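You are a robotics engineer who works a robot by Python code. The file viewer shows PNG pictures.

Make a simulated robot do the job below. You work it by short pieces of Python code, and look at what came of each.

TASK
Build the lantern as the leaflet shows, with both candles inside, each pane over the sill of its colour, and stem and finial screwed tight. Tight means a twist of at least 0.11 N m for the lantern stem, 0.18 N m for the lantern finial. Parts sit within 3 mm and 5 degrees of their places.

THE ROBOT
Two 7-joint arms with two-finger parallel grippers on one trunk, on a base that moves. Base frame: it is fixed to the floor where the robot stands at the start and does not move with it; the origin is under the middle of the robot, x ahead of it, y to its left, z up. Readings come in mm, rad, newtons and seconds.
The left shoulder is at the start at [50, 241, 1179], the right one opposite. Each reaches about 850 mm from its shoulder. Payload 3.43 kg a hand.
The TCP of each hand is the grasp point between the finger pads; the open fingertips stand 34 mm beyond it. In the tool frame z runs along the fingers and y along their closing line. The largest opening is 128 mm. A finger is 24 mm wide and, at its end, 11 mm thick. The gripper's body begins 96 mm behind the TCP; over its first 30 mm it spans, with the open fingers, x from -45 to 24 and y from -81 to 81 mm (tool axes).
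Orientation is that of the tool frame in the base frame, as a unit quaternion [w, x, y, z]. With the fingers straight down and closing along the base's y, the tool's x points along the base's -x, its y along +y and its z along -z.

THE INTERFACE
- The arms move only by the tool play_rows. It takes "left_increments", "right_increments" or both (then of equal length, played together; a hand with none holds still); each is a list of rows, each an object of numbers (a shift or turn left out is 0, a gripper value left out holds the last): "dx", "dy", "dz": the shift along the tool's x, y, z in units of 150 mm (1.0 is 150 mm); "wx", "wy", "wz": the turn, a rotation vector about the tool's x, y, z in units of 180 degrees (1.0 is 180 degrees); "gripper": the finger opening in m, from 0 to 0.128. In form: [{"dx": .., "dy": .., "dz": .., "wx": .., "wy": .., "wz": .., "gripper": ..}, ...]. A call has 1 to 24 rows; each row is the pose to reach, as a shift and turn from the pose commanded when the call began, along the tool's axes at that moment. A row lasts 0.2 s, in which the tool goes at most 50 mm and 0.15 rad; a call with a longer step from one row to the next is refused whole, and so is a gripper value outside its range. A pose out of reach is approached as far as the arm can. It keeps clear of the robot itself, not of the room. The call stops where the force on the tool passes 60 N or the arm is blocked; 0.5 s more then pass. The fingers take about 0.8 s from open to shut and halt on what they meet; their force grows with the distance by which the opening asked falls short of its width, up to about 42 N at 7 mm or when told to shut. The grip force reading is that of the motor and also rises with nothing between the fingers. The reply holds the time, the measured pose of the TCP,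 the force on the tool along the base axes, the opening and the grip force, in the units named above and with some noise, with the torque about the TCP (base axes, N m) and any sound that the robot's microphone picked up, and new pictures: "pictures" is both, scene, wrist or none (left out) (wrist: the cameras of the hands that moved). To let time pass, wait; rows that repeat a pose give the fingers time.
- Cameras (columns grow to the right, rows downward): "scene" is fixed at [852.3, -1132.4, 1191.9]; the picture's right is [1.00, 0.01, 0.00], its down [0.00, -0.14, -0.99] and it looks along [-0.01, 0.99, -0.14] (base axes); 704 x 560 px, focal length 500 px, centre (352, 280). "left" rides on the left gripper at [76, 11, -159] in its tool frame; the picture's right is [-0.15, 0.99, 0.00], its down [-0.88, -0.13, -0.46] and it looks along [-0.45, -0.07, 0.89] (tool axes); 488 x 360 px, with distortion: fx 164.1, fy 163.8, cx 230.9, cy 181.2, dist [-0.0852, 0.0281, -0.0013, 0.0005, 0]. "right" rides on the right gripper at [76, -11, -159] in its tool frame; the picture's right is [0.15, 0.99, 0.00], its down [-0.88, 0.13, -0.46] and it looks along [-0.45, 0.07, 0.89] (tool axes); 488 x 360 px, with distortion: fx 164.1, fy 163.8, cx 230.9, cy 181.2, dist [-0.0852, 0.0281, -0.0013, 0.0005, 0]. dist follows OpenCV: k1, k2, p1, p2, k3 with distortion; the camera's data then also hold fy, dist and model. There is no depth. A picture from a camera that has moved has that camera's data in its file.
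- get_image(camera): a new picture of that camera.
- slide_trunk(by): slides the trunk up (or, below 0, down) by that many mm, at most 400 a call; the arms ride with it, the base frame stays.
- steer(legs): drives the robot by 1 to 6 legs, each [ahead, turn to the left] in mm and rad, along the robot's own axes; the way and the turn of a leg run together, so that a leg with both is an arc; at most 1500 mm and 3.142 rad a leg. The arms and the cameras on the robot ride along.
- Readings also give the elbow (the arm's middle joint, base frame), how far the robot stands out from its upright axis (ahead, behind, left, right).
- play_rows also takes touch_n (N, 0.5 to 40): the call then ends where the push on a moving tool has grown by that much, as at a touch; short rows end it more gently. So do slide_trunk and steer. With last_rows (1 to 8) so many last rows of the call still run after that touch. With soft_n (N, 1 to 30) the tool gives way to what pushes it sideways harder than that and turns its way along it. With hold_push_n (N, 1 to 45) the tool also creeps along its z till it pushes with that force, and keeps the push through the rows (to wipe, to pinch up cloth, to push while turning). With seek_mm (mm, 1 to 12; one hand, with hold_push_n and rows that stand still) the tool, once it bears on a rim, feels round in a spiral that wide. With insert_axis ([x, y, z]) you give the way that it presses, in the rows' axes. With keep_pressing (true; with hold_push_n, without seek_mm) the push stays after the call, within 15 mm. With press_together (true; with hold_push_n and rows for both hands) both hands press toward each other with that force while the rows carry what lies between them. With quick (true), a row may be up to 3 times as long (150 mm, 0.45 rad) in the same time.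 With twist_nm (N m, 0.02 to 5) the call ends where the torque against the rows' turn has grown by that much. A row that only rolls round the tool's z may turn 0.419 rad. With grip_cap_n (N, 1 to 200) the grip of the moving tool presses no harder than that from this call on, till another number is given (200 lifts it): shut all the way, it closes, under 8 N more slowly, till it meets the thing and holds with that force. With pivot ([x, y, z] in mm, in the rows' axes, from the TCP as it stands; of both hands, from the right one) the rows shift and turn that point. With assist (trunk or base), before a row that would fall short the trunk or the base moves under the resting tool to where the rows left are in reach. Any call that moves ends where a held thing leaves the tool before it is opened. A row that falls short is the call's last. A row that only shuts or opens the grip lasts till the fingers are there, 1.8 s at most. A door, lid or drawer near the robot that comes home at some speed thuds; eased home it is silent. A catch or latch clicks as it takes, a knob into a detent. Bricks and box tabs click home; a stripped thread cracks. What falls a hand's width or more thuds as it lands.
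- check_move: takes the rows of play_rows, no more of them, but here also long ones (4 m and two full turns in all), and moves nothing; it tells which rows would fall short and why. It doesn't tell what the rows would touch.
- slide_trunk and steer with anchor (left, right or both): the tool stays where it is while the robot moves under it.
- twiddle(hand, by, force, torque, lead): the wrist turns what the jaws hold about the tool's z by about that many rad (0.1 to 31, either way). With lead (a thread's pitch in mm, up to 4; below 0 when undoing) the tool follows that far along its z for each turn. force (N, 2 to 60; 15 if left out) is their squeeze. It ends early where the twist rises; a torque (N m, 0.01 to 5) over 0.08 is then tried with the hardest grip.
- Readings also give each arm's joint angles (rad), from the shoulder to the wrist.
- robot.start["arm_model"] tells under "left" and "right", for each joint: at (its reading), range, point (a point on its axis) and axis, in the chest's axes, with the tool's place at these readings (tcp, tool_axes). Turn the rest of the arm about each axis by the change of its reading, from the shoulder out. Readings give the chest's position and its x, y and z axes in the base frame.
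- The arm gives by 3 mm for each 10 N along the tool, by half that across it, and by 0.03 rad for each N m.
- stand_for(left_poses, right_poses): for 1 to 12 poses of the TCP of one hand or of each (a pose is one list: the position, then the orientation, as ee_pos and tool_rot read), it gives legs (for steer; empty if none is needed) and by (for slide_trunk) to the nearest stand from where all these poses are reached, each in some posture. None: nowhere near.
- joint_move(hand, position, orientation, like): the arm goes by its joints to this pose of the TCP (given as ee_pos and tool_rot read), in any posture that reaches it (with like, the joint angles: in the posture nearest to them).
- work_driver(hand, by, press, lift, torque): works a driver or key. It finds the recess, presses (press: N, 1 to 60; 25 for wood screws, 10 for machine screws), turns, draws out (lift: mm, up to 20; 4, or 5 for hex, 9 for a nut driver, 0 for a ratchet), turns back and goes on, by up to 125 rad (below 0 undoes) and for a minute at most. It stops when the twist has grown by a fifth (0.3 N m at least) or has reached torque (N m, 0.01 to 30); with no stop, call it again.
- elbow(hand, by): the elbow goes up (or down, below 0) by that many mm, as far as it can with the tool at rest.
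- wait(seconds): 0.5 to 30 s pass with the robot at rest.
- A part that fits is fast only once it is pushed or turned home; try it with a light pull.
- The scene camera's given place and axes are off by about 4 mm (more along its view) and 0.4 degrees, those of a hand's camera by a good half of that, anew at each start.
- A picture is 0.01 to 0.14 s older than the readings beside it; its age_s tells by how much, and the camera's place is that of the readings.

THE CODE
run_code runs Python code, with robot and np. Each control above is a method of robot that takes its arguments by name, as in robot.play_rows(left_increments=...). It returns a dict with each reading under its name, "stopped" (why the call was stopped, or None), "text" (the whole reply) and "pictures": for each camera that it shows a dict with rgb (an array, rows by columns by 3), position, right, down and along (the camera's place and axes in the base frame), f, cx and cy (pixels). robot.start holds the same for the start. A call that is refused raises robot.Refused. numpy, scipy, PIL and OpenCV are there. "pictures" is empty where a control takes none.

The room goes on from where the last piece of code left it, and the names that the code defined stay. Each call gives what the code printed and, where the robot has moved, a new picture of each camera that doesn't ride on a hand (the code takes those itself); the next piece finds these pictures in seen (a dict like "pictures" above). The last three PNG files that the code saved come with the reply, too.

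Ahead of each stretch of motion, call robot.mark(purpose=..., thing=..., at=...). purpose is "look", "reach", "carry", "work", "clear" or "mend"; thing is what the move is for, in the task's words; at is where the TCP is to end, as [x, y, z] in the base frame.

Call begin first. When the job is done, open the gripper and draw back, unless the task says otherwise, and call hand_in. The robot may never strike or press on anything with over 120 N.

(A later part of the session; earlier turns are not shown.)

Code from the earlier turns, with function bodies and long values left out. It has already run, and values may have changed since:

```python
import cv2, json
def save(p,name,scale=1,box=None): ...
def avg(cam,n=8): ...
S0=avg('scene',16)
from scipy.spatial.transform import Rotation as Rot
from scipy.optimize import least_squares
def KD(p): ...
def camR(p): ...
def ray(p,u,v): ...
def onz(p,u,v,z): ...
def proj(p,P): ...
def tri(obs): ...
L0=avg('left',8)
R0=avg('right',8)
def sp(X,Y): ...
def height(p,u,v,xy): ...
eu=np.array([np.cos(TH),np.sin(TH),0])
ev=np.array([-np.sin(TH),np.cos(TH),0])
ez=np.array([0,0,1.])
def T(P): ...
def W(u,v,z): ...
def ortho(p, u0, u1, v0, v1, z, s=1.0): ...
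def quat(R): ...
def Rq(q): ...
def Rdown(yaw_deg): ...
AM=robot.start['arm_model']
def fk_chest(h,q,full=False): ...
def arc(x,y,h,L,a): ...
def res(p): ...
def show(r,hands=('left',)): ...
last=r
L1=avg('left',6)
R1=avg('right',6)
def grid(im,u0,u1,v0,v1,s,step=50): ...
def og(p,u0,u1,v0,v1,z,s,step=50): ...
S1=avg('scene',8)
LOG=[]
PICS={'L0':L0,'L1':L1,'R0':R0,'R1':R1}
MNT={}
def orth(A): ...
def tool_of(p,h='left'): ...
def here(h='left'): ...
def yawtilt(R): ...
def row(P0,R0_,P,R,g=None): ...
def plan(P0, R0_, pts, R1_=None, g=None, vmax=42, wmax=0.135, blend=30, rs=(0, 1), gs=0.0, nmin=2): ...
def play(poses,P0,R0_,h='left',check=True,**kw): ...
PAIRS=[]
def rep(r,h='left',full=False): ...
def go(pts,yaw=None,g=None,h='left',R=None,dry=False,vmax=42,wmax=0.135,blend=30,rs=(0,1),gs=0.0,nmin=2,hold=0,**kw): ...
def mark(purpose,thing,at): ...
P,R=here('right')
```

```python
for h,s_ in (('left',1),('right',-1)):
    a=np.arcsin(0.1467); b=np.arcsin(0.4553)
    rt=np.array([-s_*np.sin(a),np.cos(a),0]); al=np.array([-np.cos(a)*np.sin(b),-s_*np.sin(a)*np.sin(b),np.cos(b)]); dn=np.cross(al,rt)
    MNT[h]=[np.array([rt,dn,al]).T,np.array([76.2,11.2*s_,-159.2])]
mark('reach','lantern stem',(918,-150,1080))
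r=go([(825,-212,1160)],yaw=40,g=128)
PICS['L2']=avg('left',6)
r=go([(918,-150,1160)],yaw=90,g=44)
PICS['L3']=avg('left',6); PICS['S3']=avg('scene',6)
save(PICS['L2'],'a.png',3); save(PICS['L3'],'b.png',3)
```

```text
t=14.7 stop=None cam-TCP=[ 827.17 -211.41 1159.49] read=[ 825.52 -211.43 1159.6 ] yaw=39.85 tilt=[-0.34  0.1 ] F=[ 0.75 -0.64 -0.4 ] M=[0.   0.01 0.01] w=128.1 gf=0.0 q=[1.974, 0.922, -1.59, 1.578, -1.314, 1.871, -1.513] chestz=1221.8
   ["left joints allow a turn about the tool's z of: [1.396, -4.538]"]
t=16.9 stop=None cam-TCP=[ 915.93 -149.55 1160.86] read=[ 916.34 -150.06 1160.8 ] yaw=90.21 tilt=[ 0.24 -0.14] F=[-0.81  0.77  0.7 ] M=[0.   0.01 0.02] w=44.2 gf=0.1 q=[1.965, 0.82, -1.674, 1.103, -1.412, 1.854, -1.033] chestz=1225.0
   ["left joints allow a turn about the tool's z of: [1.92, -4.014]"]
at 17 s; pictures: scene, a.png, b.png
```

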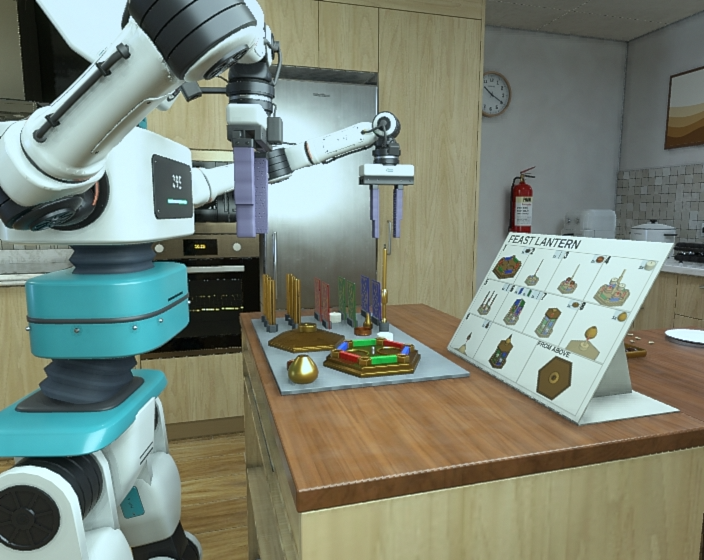

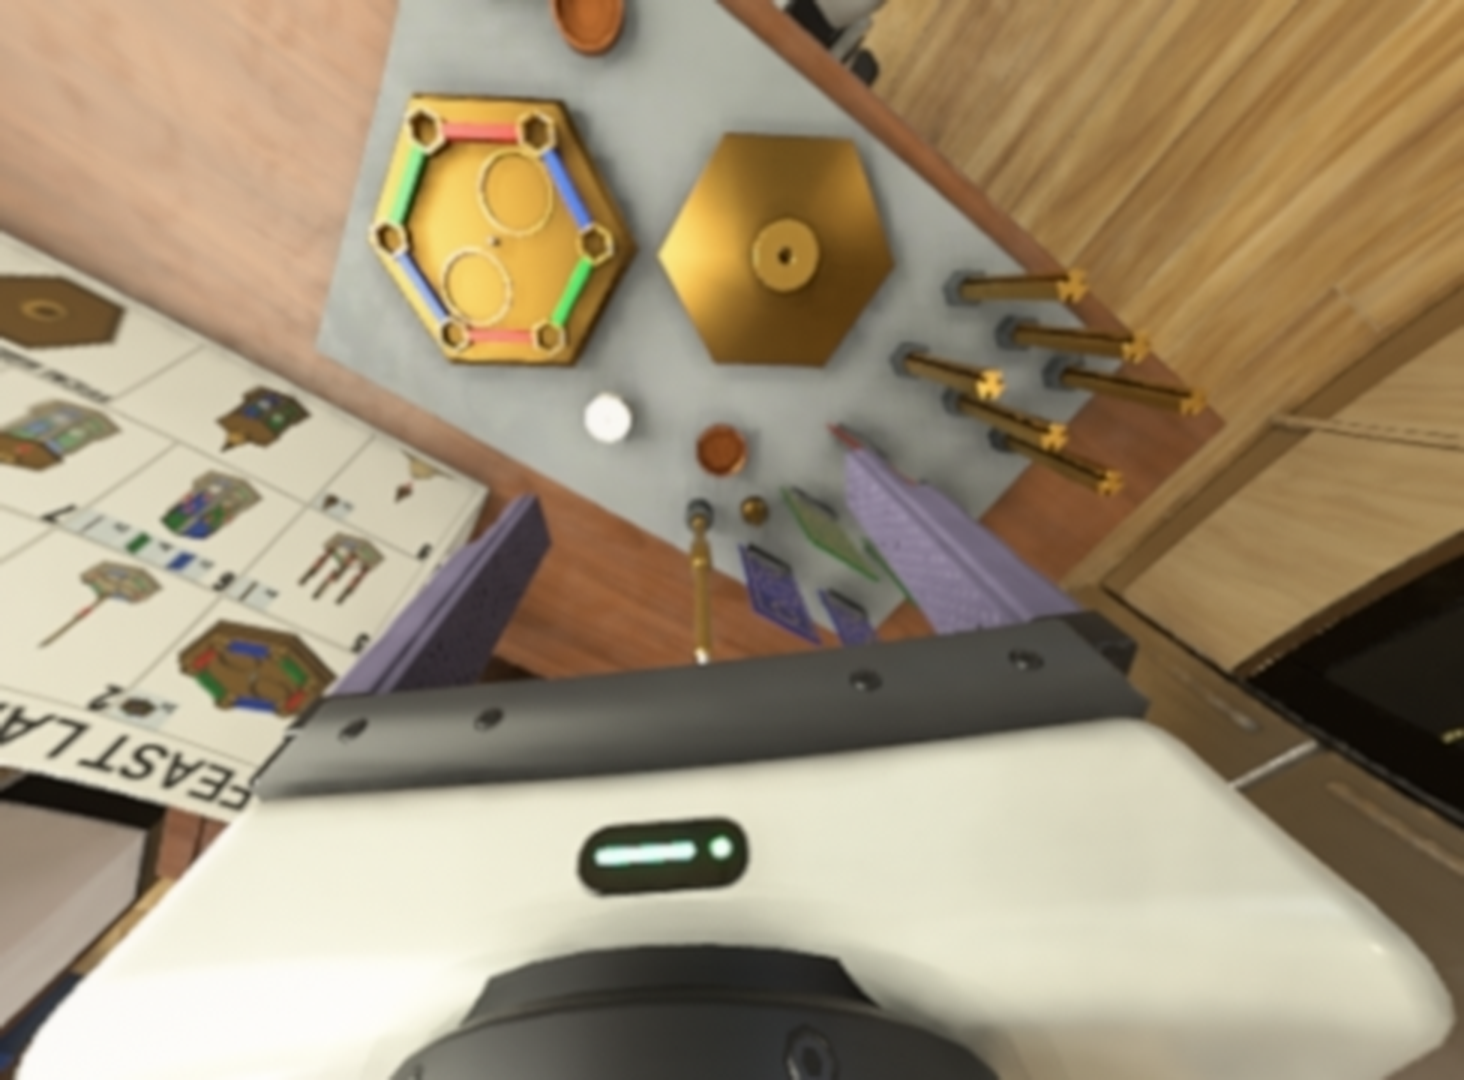

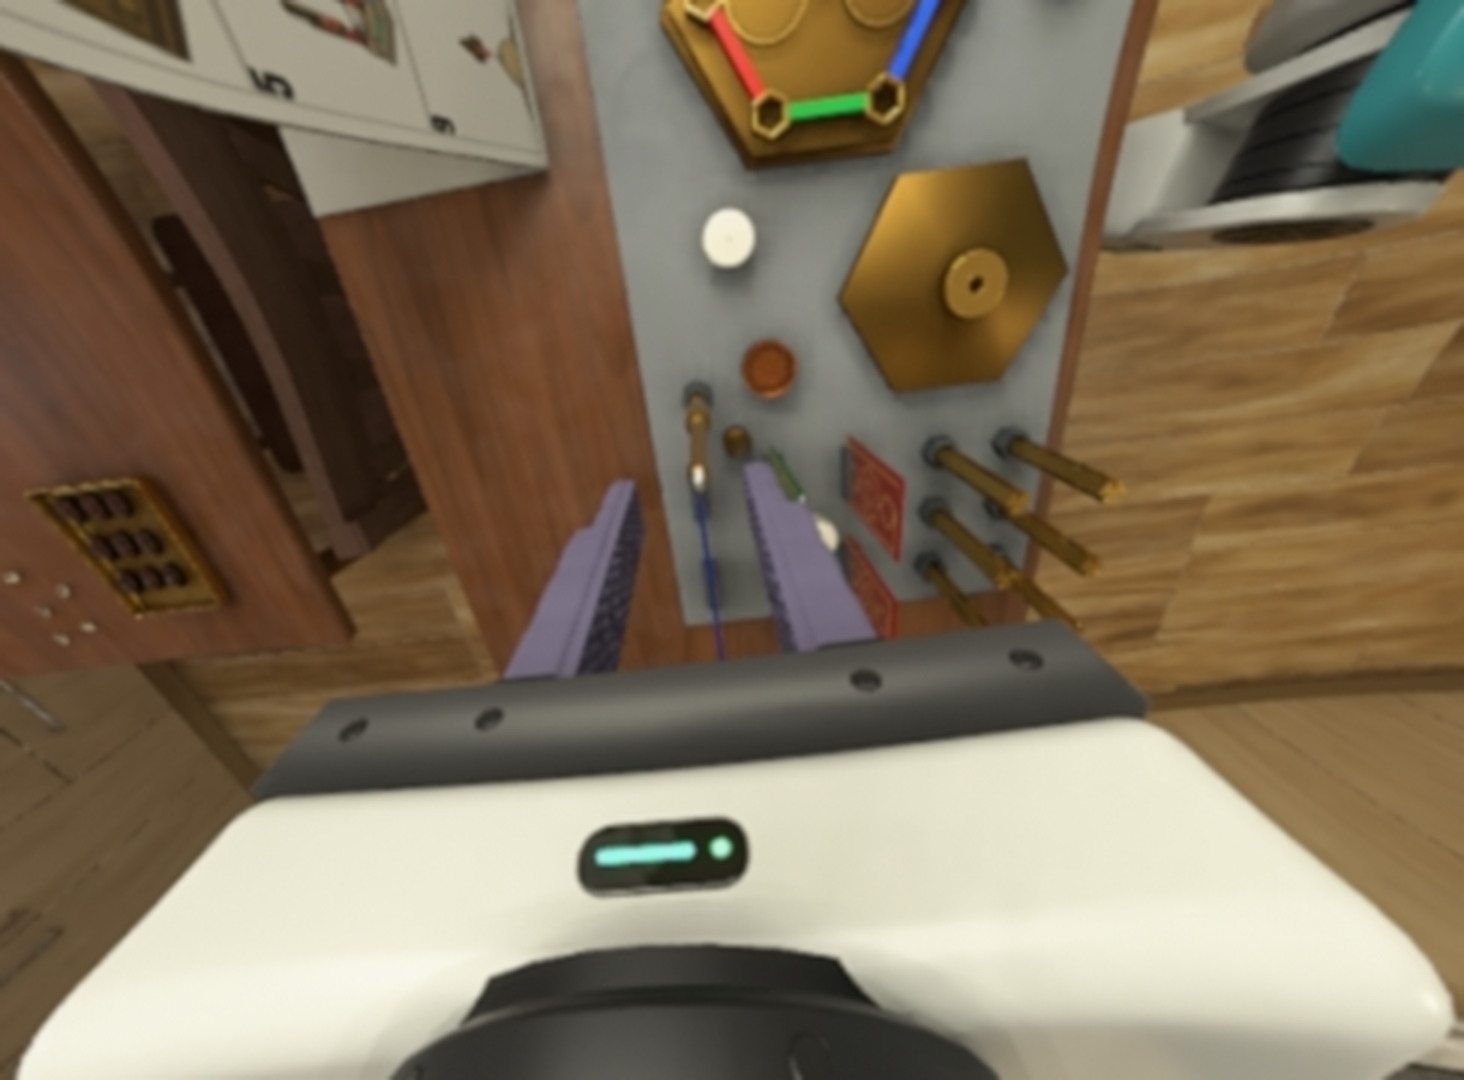

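```python
for k in ('L2','L3'):
    P,R=tool_of(PICS[k]); print(k,T(P),yawtilt(R))
# leaflet plane
A=onz(S0,447,348.7,879);B=onz(S0,579,424.5,879); e1=(B-A)/np.linalg.norm(B-A)
def onv(p,u,v,P,n): o,d=ray(p,u,v); return o+d*np.dot(P-o,n)/np.dot(d,n)
C=onv(S0,509.5,231.8,A,e1); print(T(A),T(B),T(C))
s=3.5; e2=(A-C)/np.linalg.norm(A-C)
X,Y=np.meshgrid(np.arange(0,430,1/s),np.arange(0,np.linalg.norm(A-C),1/s))
P=C+X[...,None]*e1+Y[...,None]*e2
q=proj(PICS['L2'],P.reshape(-1,3)).reshape(*X.shape,2).astype(np.float32)
save(cv2.remap(PICS['L2']['rgb'],q[...,0],q[...,1],cv2.INTER_CUBIC),'a.png')
save(og(PICS['L2'],700,910,-510,-290,914,6,20),'b.png')
save(PICS['L3'],'c.png',10,(190,115,300,215))
```

```text
L2 [ 827.17 -211.41 1159.49] (np.float64(39.845543528134726), array([-0.34,  0.1 ]))
L3 [ 915.93 -149.55 1160.86] (np.float64(90.2080441819734), array([ 0.24, -0.14]))
[1004.85 -327.63  879.  ] [1004.85 -751.32  879.  ] [1154.86 -327.64 1142.87]
at 17 s; pictures: a.png, b.png, c.png
```

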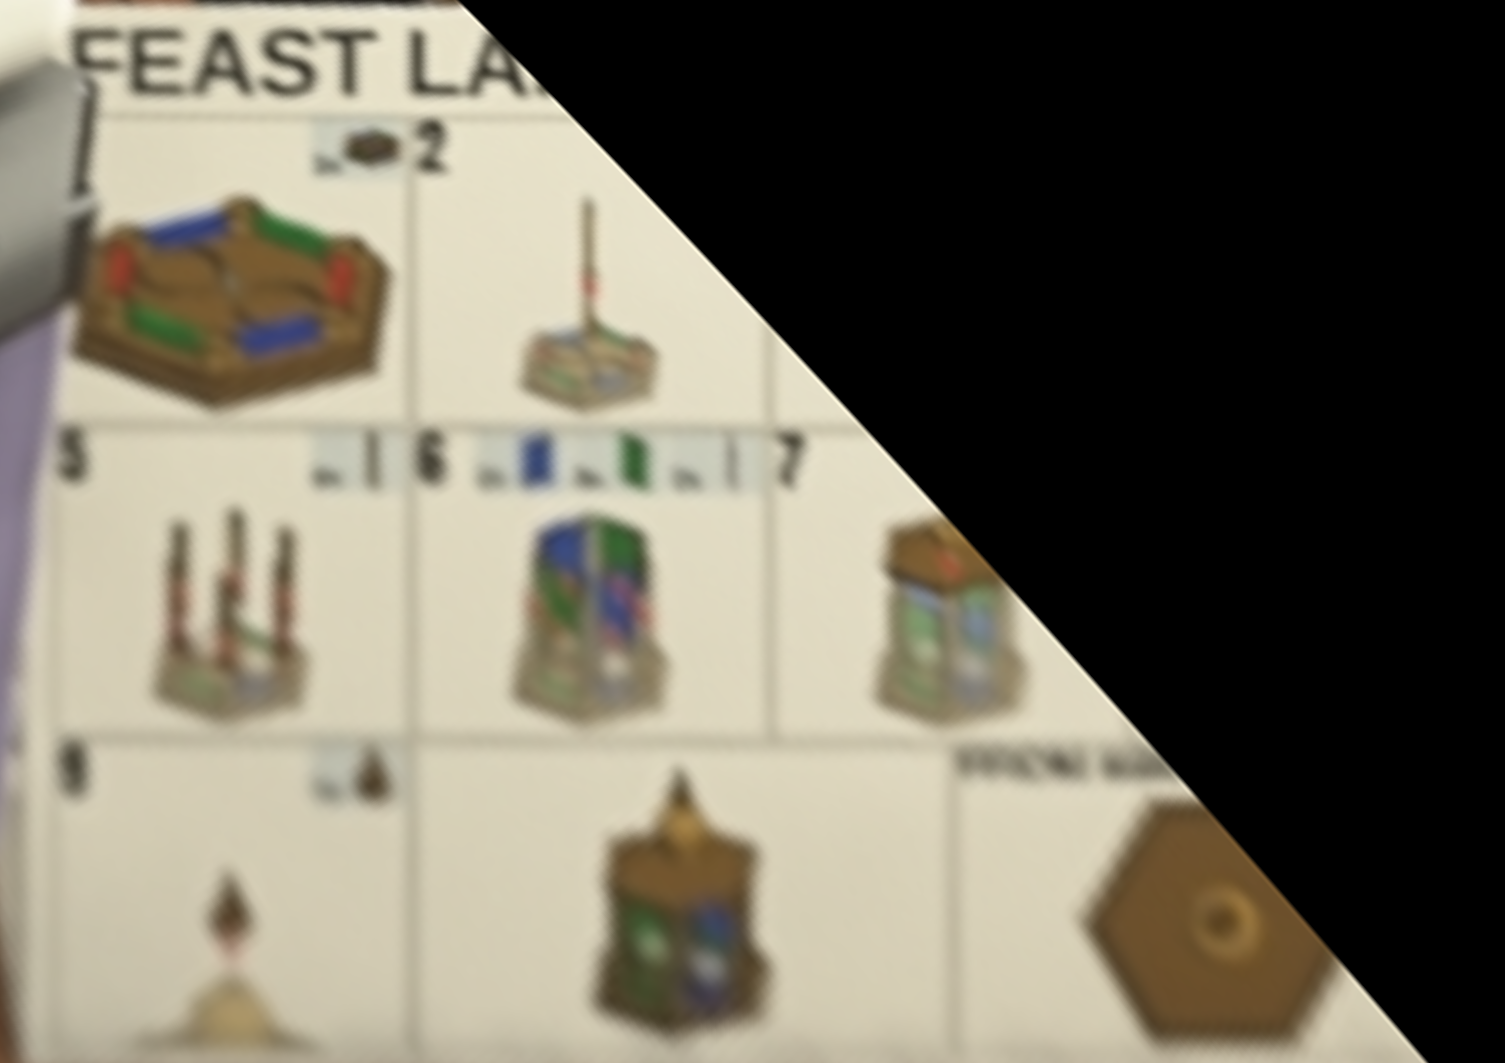

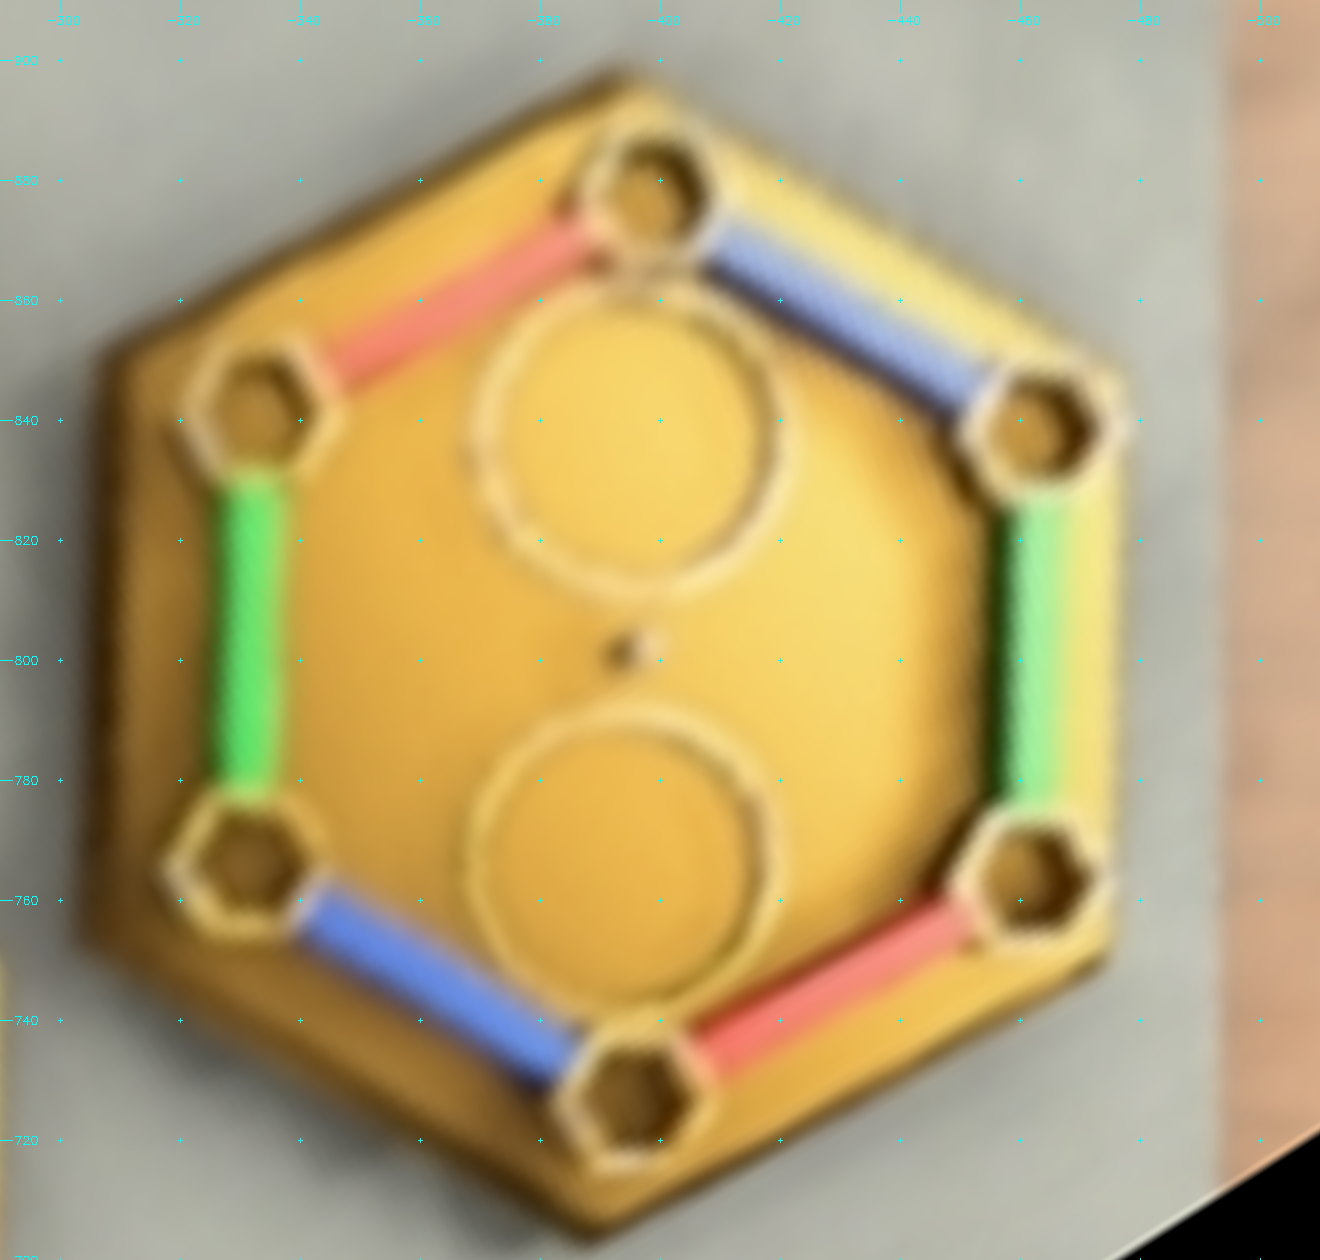

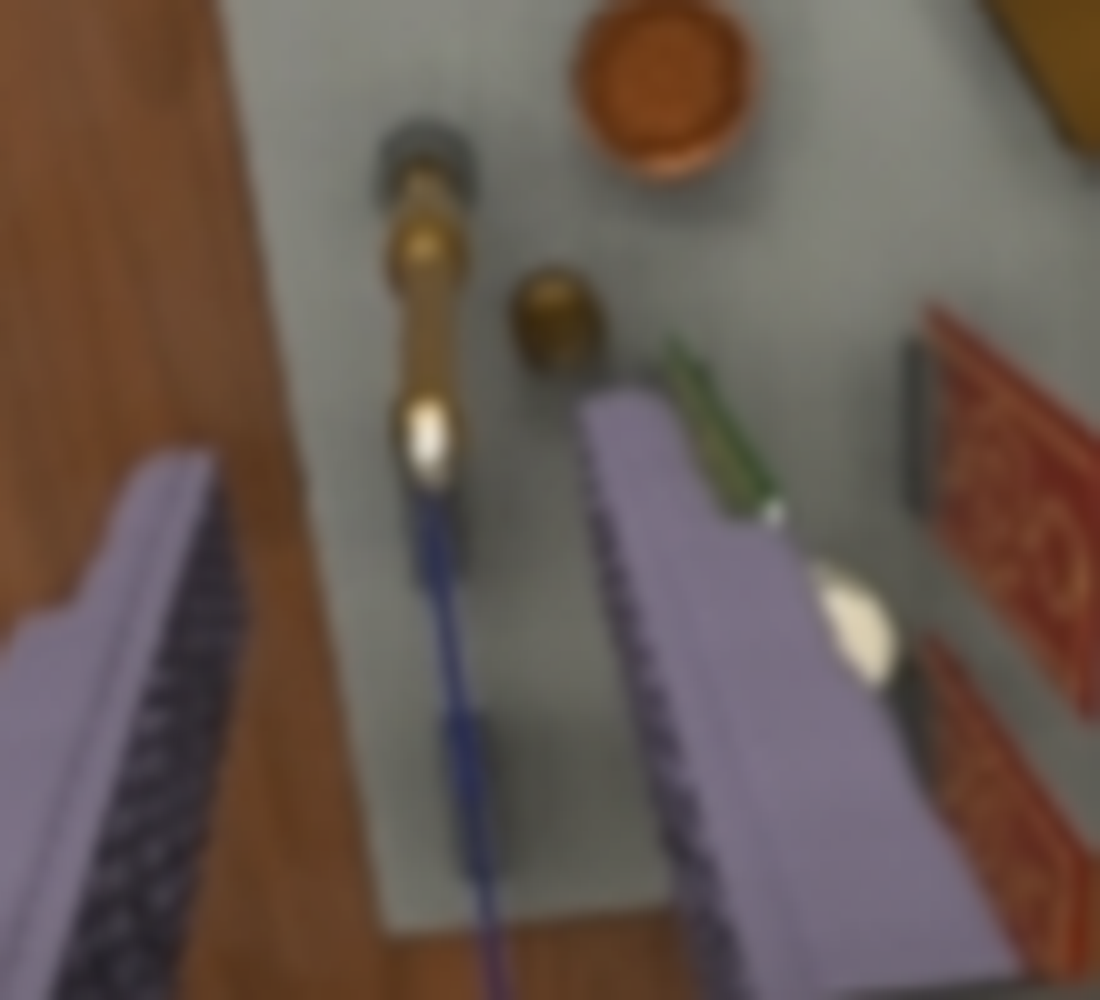

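```python
for h,p,q,P,R in PAIRS:
    print(T(p),T(P),yawtilt(Rq(q)),yawtilt(R))
def fk(r,h='left'):
    P,A=fk_chest(h,r[h+'_joint angles']); C=np.array(r['chest axes']).T
    return C@P+np.array(r['chest position']),orth(C@A)
for r in [robot.start,last]+LOG:
    P,R=fk(r); print('fk',T(P),yawtilt(R),T(r['left_ee_pos']),yawtilt(Rq(r['left_tool_rot'])),r['chest position'],r['chest axes'][2],r['robot x, y, heading'])
for k in ('L1','L2','L3'):
    save(og(PICS[k],560,1000,-540,120,884,2.2),k+'.png')
```

```text
[ 825.52 -211.43 1159.6 ] [ 827.17 -211.41 1159.49] (np.float64(39.76272216275901), array([-0.25,  0.07])) (np.float64(39.845543528134726), array([-0.34,  0.1 ]))
[ 916.34 -150.06 1160.8 ] [ 915.93 -149.55 1160.86] (np.float64(90.19343403130155), array([ 0.23, -0.12])) (np.float64(90.2080441819734), array([ 0.24, -0.14]))
fk [ 430.16   97.07 1110.55] (np.float64(-16.72525972038374), array([ 0.01, -0.02])) [ 430.42   97.04 1109.  ] (np.float64(-16.8), array([0., 0.])) [0.4, -0.0, 1179.0] [0.0, 0.0, 1.0] [1.6, -0.3, -0.0]
fk [ 722.79 -280.43 1155.39] (np.float64(-13.744328169804328), array([ 0.06, -0.08])) [ 722.59 -278.33 1155.6 ] (np.float64(-13.821290546897202), array([ 0.22, -0.06])) [401.5, -296.8, 1223.6] [0.0, 0.0, 1.0] [399.6, -292.9, 0.056]
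fk [ 826.33 -211.12 1157.93] (np.float64(39.8239378545868), array([-0.26, -0.01])) [ 825.52 -211.43 1159.6 ] (np.float64(39.76272216275901), array([-0.25,  0.07])) [400.9, -296.1, 1221.8] [0.0001, 0.0, 1.0] [399.6, -292.9, 0.056]
fk [ 916.36 -149.57 1161.78] (np.float64(90.28898918098665), array([ 0.14, -0.14])) [ 916.34 -150.06 1160.8 ] (np.float64(90.19343403130155), array([ 0.23, -0.12])) [401.2, -296.3, 1225.0] [0.0, -0.0001, 1.0] [399.6, -292.9, 0.056]
at 17 s; pictures: L1.png, L2.png, L3.png
```

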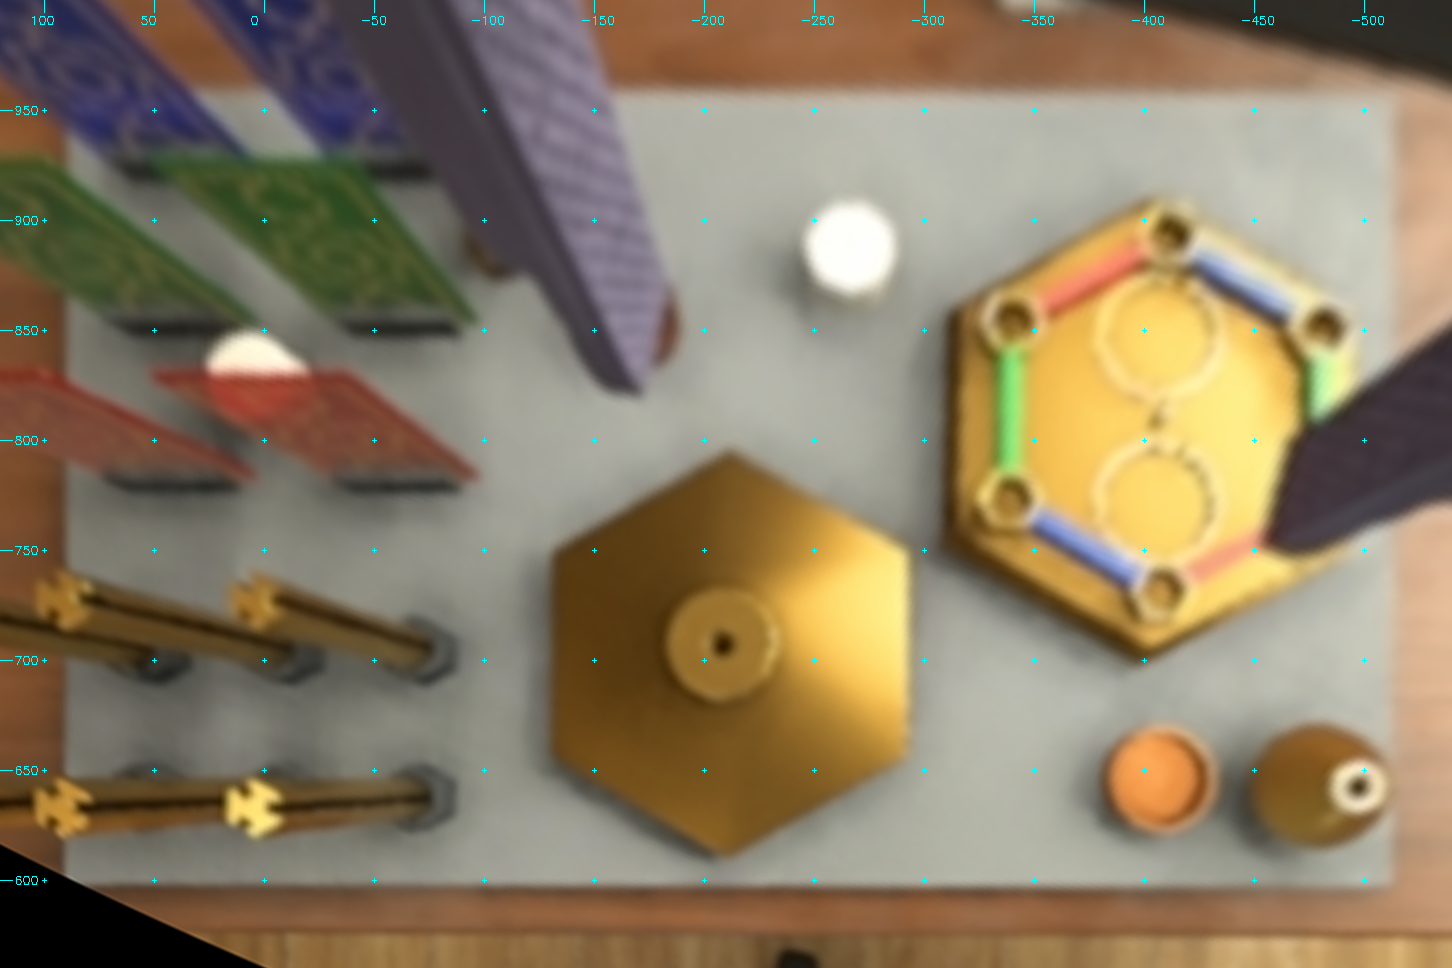

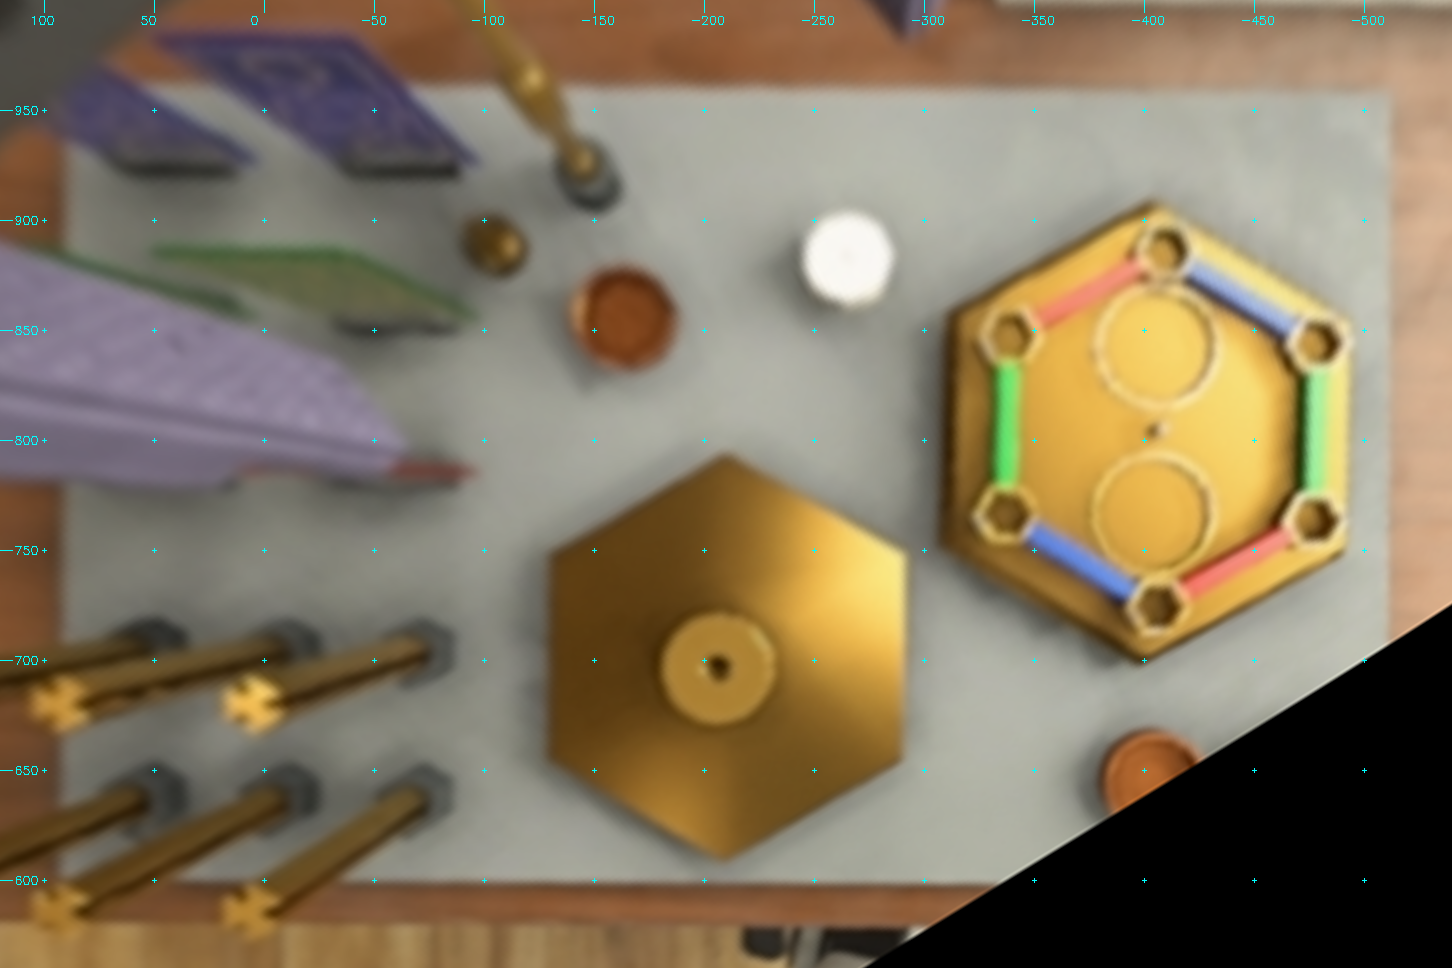

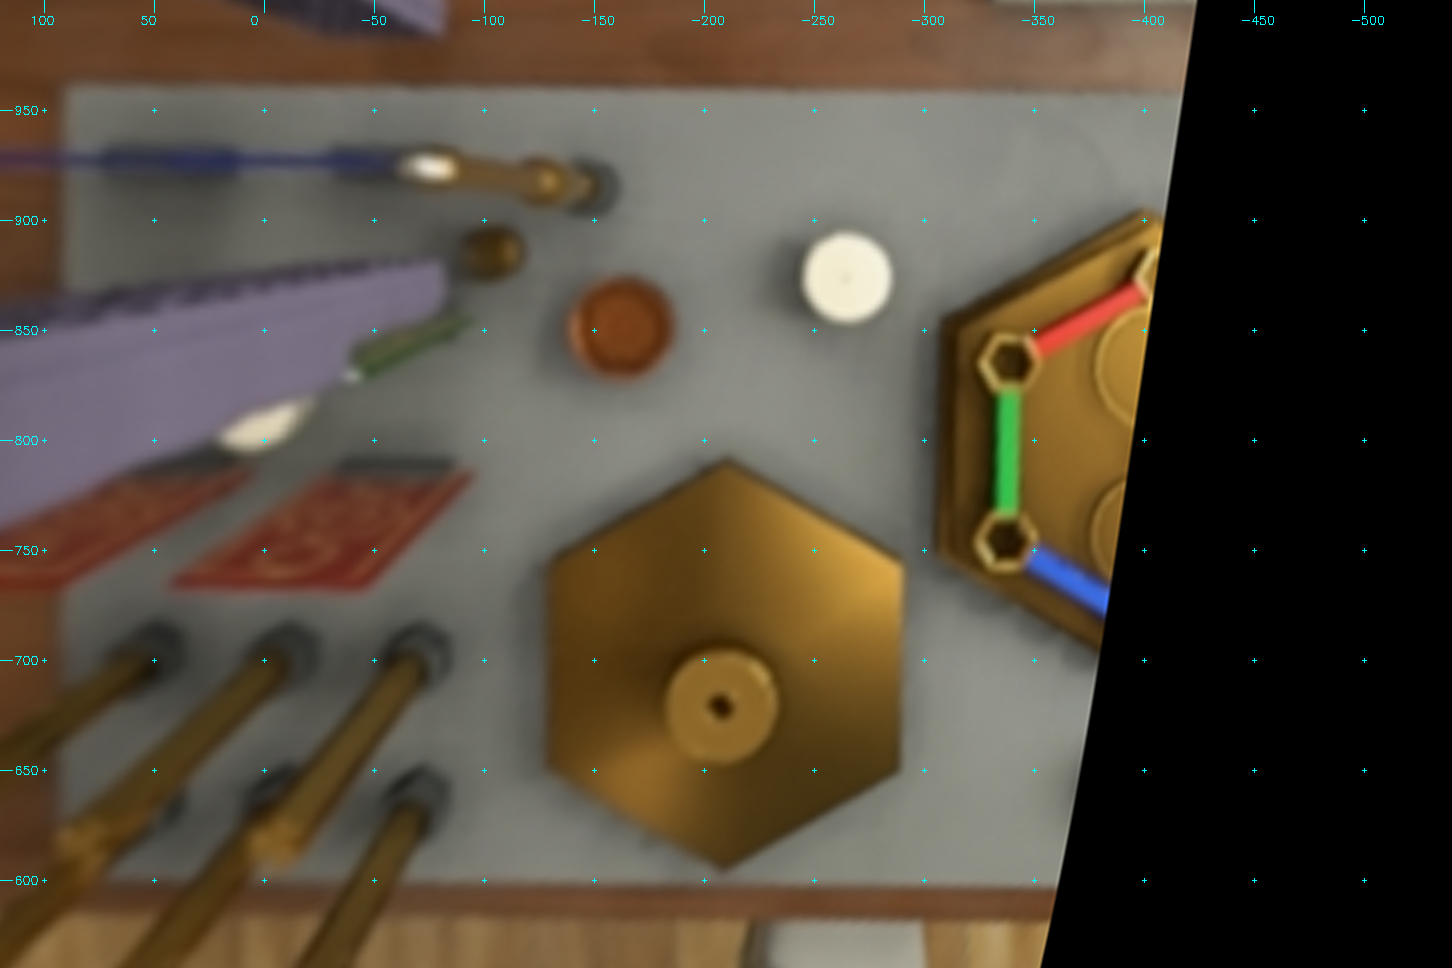

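```python
def overlay(p,segs,box,s=8,name=None,col=(0,255,255),gain=1.0):
    x0,y0,x1,y1=box
    src=np.clip((p['rgbf'] if 'rgbf' in p else p['rgb'].astype(float))*gain,0,255).astype(np.uint8)
    im=cv2.resize(src[y0:y1,x0:x1],None,fx=s,fy=s,interpolation=cv2.INTER_CUBIC)
    for S in segs:
        S=np.array(S,float)
        if len(S)>1: S=np.vstack([np.linspace(a,b,8) for a,b in zip(S[:-1],S[1:])])
        q=(proj(p,S)-[x0,y0]+0.5)*s-0.5
        if len(q)==1: cv2.drawMarker(im,tuple(int(round(x)) for x in q[0]),col,cv2.MARKER_CROSS,9,1)
        else: cv2.polylines(im,[np.round(q*16).astype(np.int32)],False,col,1,cv2.LINE_AA,4)
    if name: save(im,name)
    return im
def fingers(P,R,w):
    out=[]
    for sg in (1,-1):
        y=sg*w/2
        out.append([P+R@np.array(a) for a in [(12,y,-40),(12,y,34),(-12,y,34),(-12,y,-40)]])
        out.append([P+R@np.array(a) for a in [(12,y,34),(12,y+sg*11,34),(12,y+sg*11,0)]])
    return out
overlay(PICS['L3'],fingers(*tool_of(PICS['L3']),44.2),(165,135,295,230),10,'a.png',gain=1.4)
overlay(PICS['L2'],fingers(*tool_of(PICS['L2']),128.1),(120,135,350,235),6,'b.png')
save(PICS['S3'],'c.png',9,(350,150,425,270))
```

```text
at 17 s; pictures: a.png, b.png, c.png
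```

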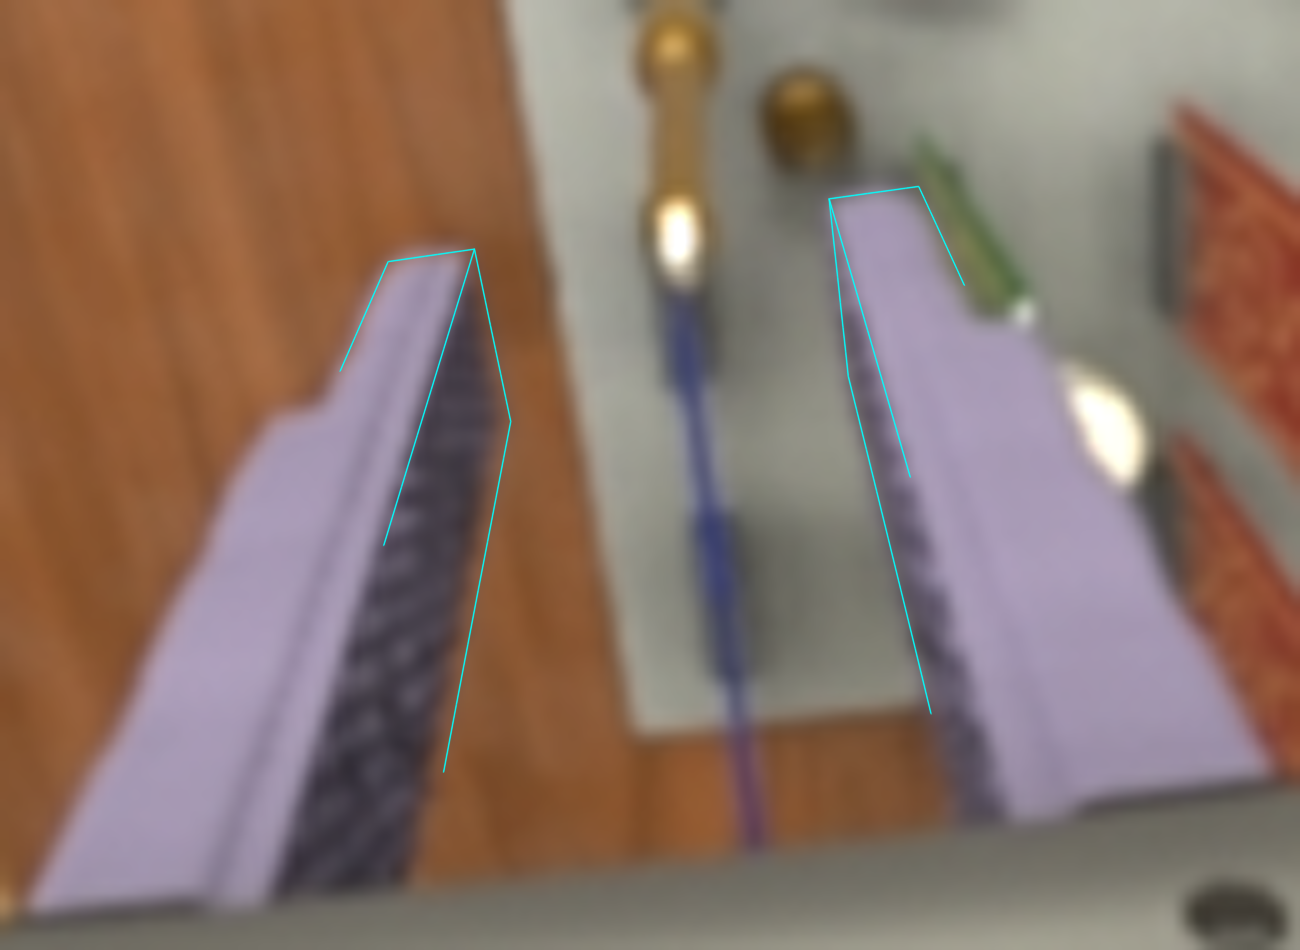

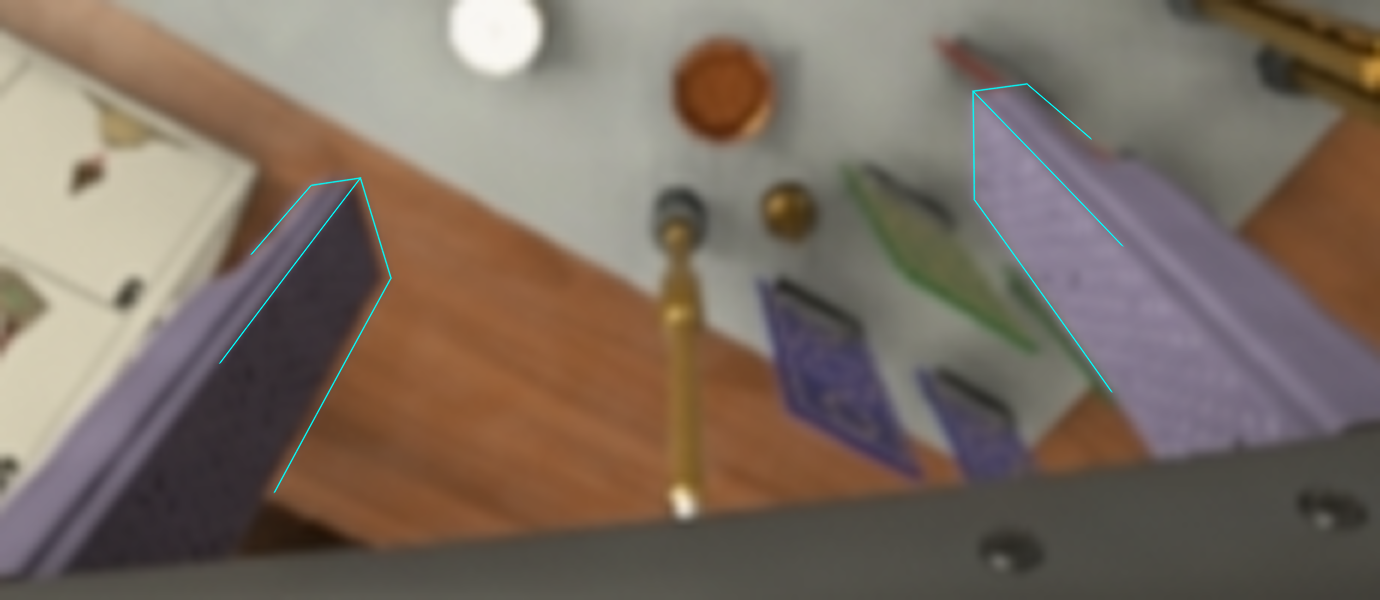

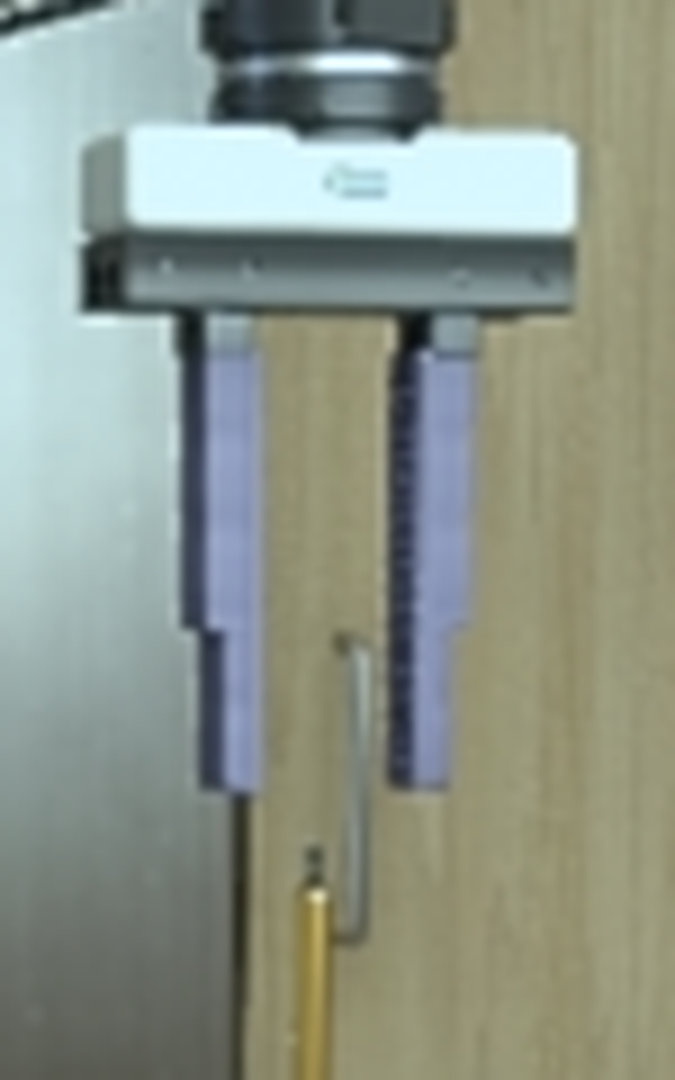

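```python
from scipy.ndimage import map_coordinates, gaussian_filter
from scipy.optimize import minimize
def fimg(p): return p['rgbf'] if 'rgbf' in p else p['rgb'].astype(float)
def samp(p,q,order=3):
    from scipy.ndimage import spline_filter
    if 'spl' not in p: p['spl']=[spline_filter(fimg(p)[...,c],3) for c in range(3)]
    q=np.asarray(q); return np.stack([map_coordinates(p['spl'][c],[q[...,1],q[...,0]],order=3,prefilter=False,mode='nearest') for c in range(3)],-1)
def Wn(A): A=np.asarray(A,float); return A[...,:1]*eu+A[...,1:2]*ev+A[...,2:3]*ez
def hexpts(ap,az,n=5,frac=0.8):
    # points along flats (normals at az+60k), with normals
    P=[];N=[]
    for k in range(6):
        a=np.radians(az+60*k); nn=np.array([np.cos(a),np.sin(a),0]); tt=np.array([-np.sin(a),np.cos(a),0])
        for s_ in np.linspace(-frac,frac,n): P.append(ap*nn+tt*s_*ap*np.tan(np.pi/6)); N.append(nn)
    return np.array(P),np.array(N)
def circpts(r,n=36):
    a=np.arange(n)*2*np.pi/n; N=np.stack([np.cos(a),np.sin(a),0*a],1); return r*N,N
def edge_off(p,Pw,Nw,rng=2.5,kind='edge',wts=None):
    # Pw,Nw in base frame; gives image points of the nearest edge along the normal, and strength
    q=proj(p,Pw); n=proj(p,Pw+Nw*0.5)-q; sc=np.linalg.norm(n,axis=1,keepdims=True); n=n/sc
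    t=np.arange(-rng-1,rng+1.001,0.05)
    I=samp(p,q[:,None,:]+t[None,:,None]*n[:,None,:])
    if kind=='edge': G=np.linalg.norm(I[:,20:]-I[:,:-20],axis=2); tt=t[10:-10]
    elif kind=='proj': G=(I[:,20:]-I[:,:-20])@np.array(wts,float); tt=t[10:-10]
    else: L=I.sum(2); G=2*L[:,20:-20]-L[:,40:]-L[:,:-40]; tt=t[20:-20]
    j=G.argmax(1); ok=(j>0)&(j<G.shape[1]-1)&(q[:,0]>2)&(q[:,1]>2)&(q[:,0]<p['rgb'].shape[1]-3)&(q[:,1]<p['rgb'].shape[0]-3)
    return q+tt[j][:,None]*n, tt[j]/(2*sc[:,0]), G.max(1)*ok, n
def fit_shape(p,c,P,N,rng=1.5,kind='edge',it=3,size=True,wts=None,verbose=False):
    c=np.array(c,float); dr=0
    for i in range(it):
        _,d,g,_=edge_off(p,Wn(c+P+dr*N),Wn(N),rng,kind,wts)
        w=np.sqrt(np.clip(g,0,np.percentile(g,50)+1e-6)); w/=w.max()+1e-9
        A=np.c_[N[:,:2],np.ones(len(N))] if size else N[:,:2]
        s=least_squares(lambda x:(A@x-d)*w,np.zeros(A.shape[1]),loss='soft_l1',f_scale=0.3)
        c[:2]+=s.x[:2]; dr+=s.x[2] if size else 0
    return c,dr,np.sqrt(np.mean(s.fun**2))
OBS=[]  # (view,name,px)
def addobs(k,name,c): OBS.append((k,name,proj(PICS[k],W(*c))[0]))
BC=np.array([802,-397.5]); BA=-1.4
vis={'L1':[0,1,2,3,5],'L2':range(6),'L3':[1,2]}
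for k in vis:
    for i in vis[k]:
        a=np.radians(BA+60*i); c=[BC[0]+75.5*np.cos(a),BC[1]+75.5*np.sin(a),914]
        c,dr,e=fit_shape(PICS[k],c,*hexpts(10.5,BA),rng=1.5,kind='ridge'); print(k,i,c,round(dr,2),round(e,2)); addobs(k,f'sock{i}',c)
    c,dr,e=fit_shape(PICS[k],[703,-210,928],*circpts(23),rng=2); print(k,'collar',c,round(dr,2),round(e,2)); addobs(k,'collar',c)
    c,dr,e=fit_shape(PICS[k],c,*circpts(4.5,16),rng=1); print(k,'hole',c,round(dr,2),round(e,2)); addobs(k,'hole',c)
save(np.hstack([og(PICS[k],620,725,-100,70,1018,4.5,20) for k in ('L1','L2')]),'a.png')
```

```text
L1 0 [ 876.13 -401.04  914.  ] -0.15 0.44
L1 1 [ 840.   -334.62  914.  ] 0.07 0.4
L1 2 [ 764.59 -333.63  914.  ] -0.09 0.39
L1 3 [ 726.25 -398.05  914.  ] 0.07 0.32
L1 5 [ 836.83 -466.03  914.  ] 0.31 0.59
L1 collar [ 701.23 -212.2   928.  ] -0.84 0.99
L1 hole [ 701.35 -213.06  928.  ] -0.51 0.27
L2 0 [ 877.96 -399.8   914.  ] -0.35 0.39
L2 1 [ 841.35 -333.43  914.  ] 0.12 0.26
L2 2 [ 766.3 -332.   914. ] 0.12 0.35
L2 3 [ 726.83 -396.27  914.  ] -0.09 0.29
L2 4 [ 763.37 -462.28  914.  ] 0.01 0.23
L2 5 [ 838.58 -463.86  914.  ] 0.07 0.3
L2 collar [ 702.84 -211.09  928.  ] -0.34 0.32
L2 hole [ 702.96 -211.34  928.  ] -0.07 0.29
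L3 1 [ 839.96 -331.95  914.  ] -0.18 0.26
L3 2 [ 764.53 -330.33  914.  ] 0.19 0.31
L3 collar [ 701.68 -209.85  928.  ] -0.24 0.31
L3 hole [ 701.46 -209.48  928.  ] -0.01 0.32
at 17 s; pictures: a.png
```

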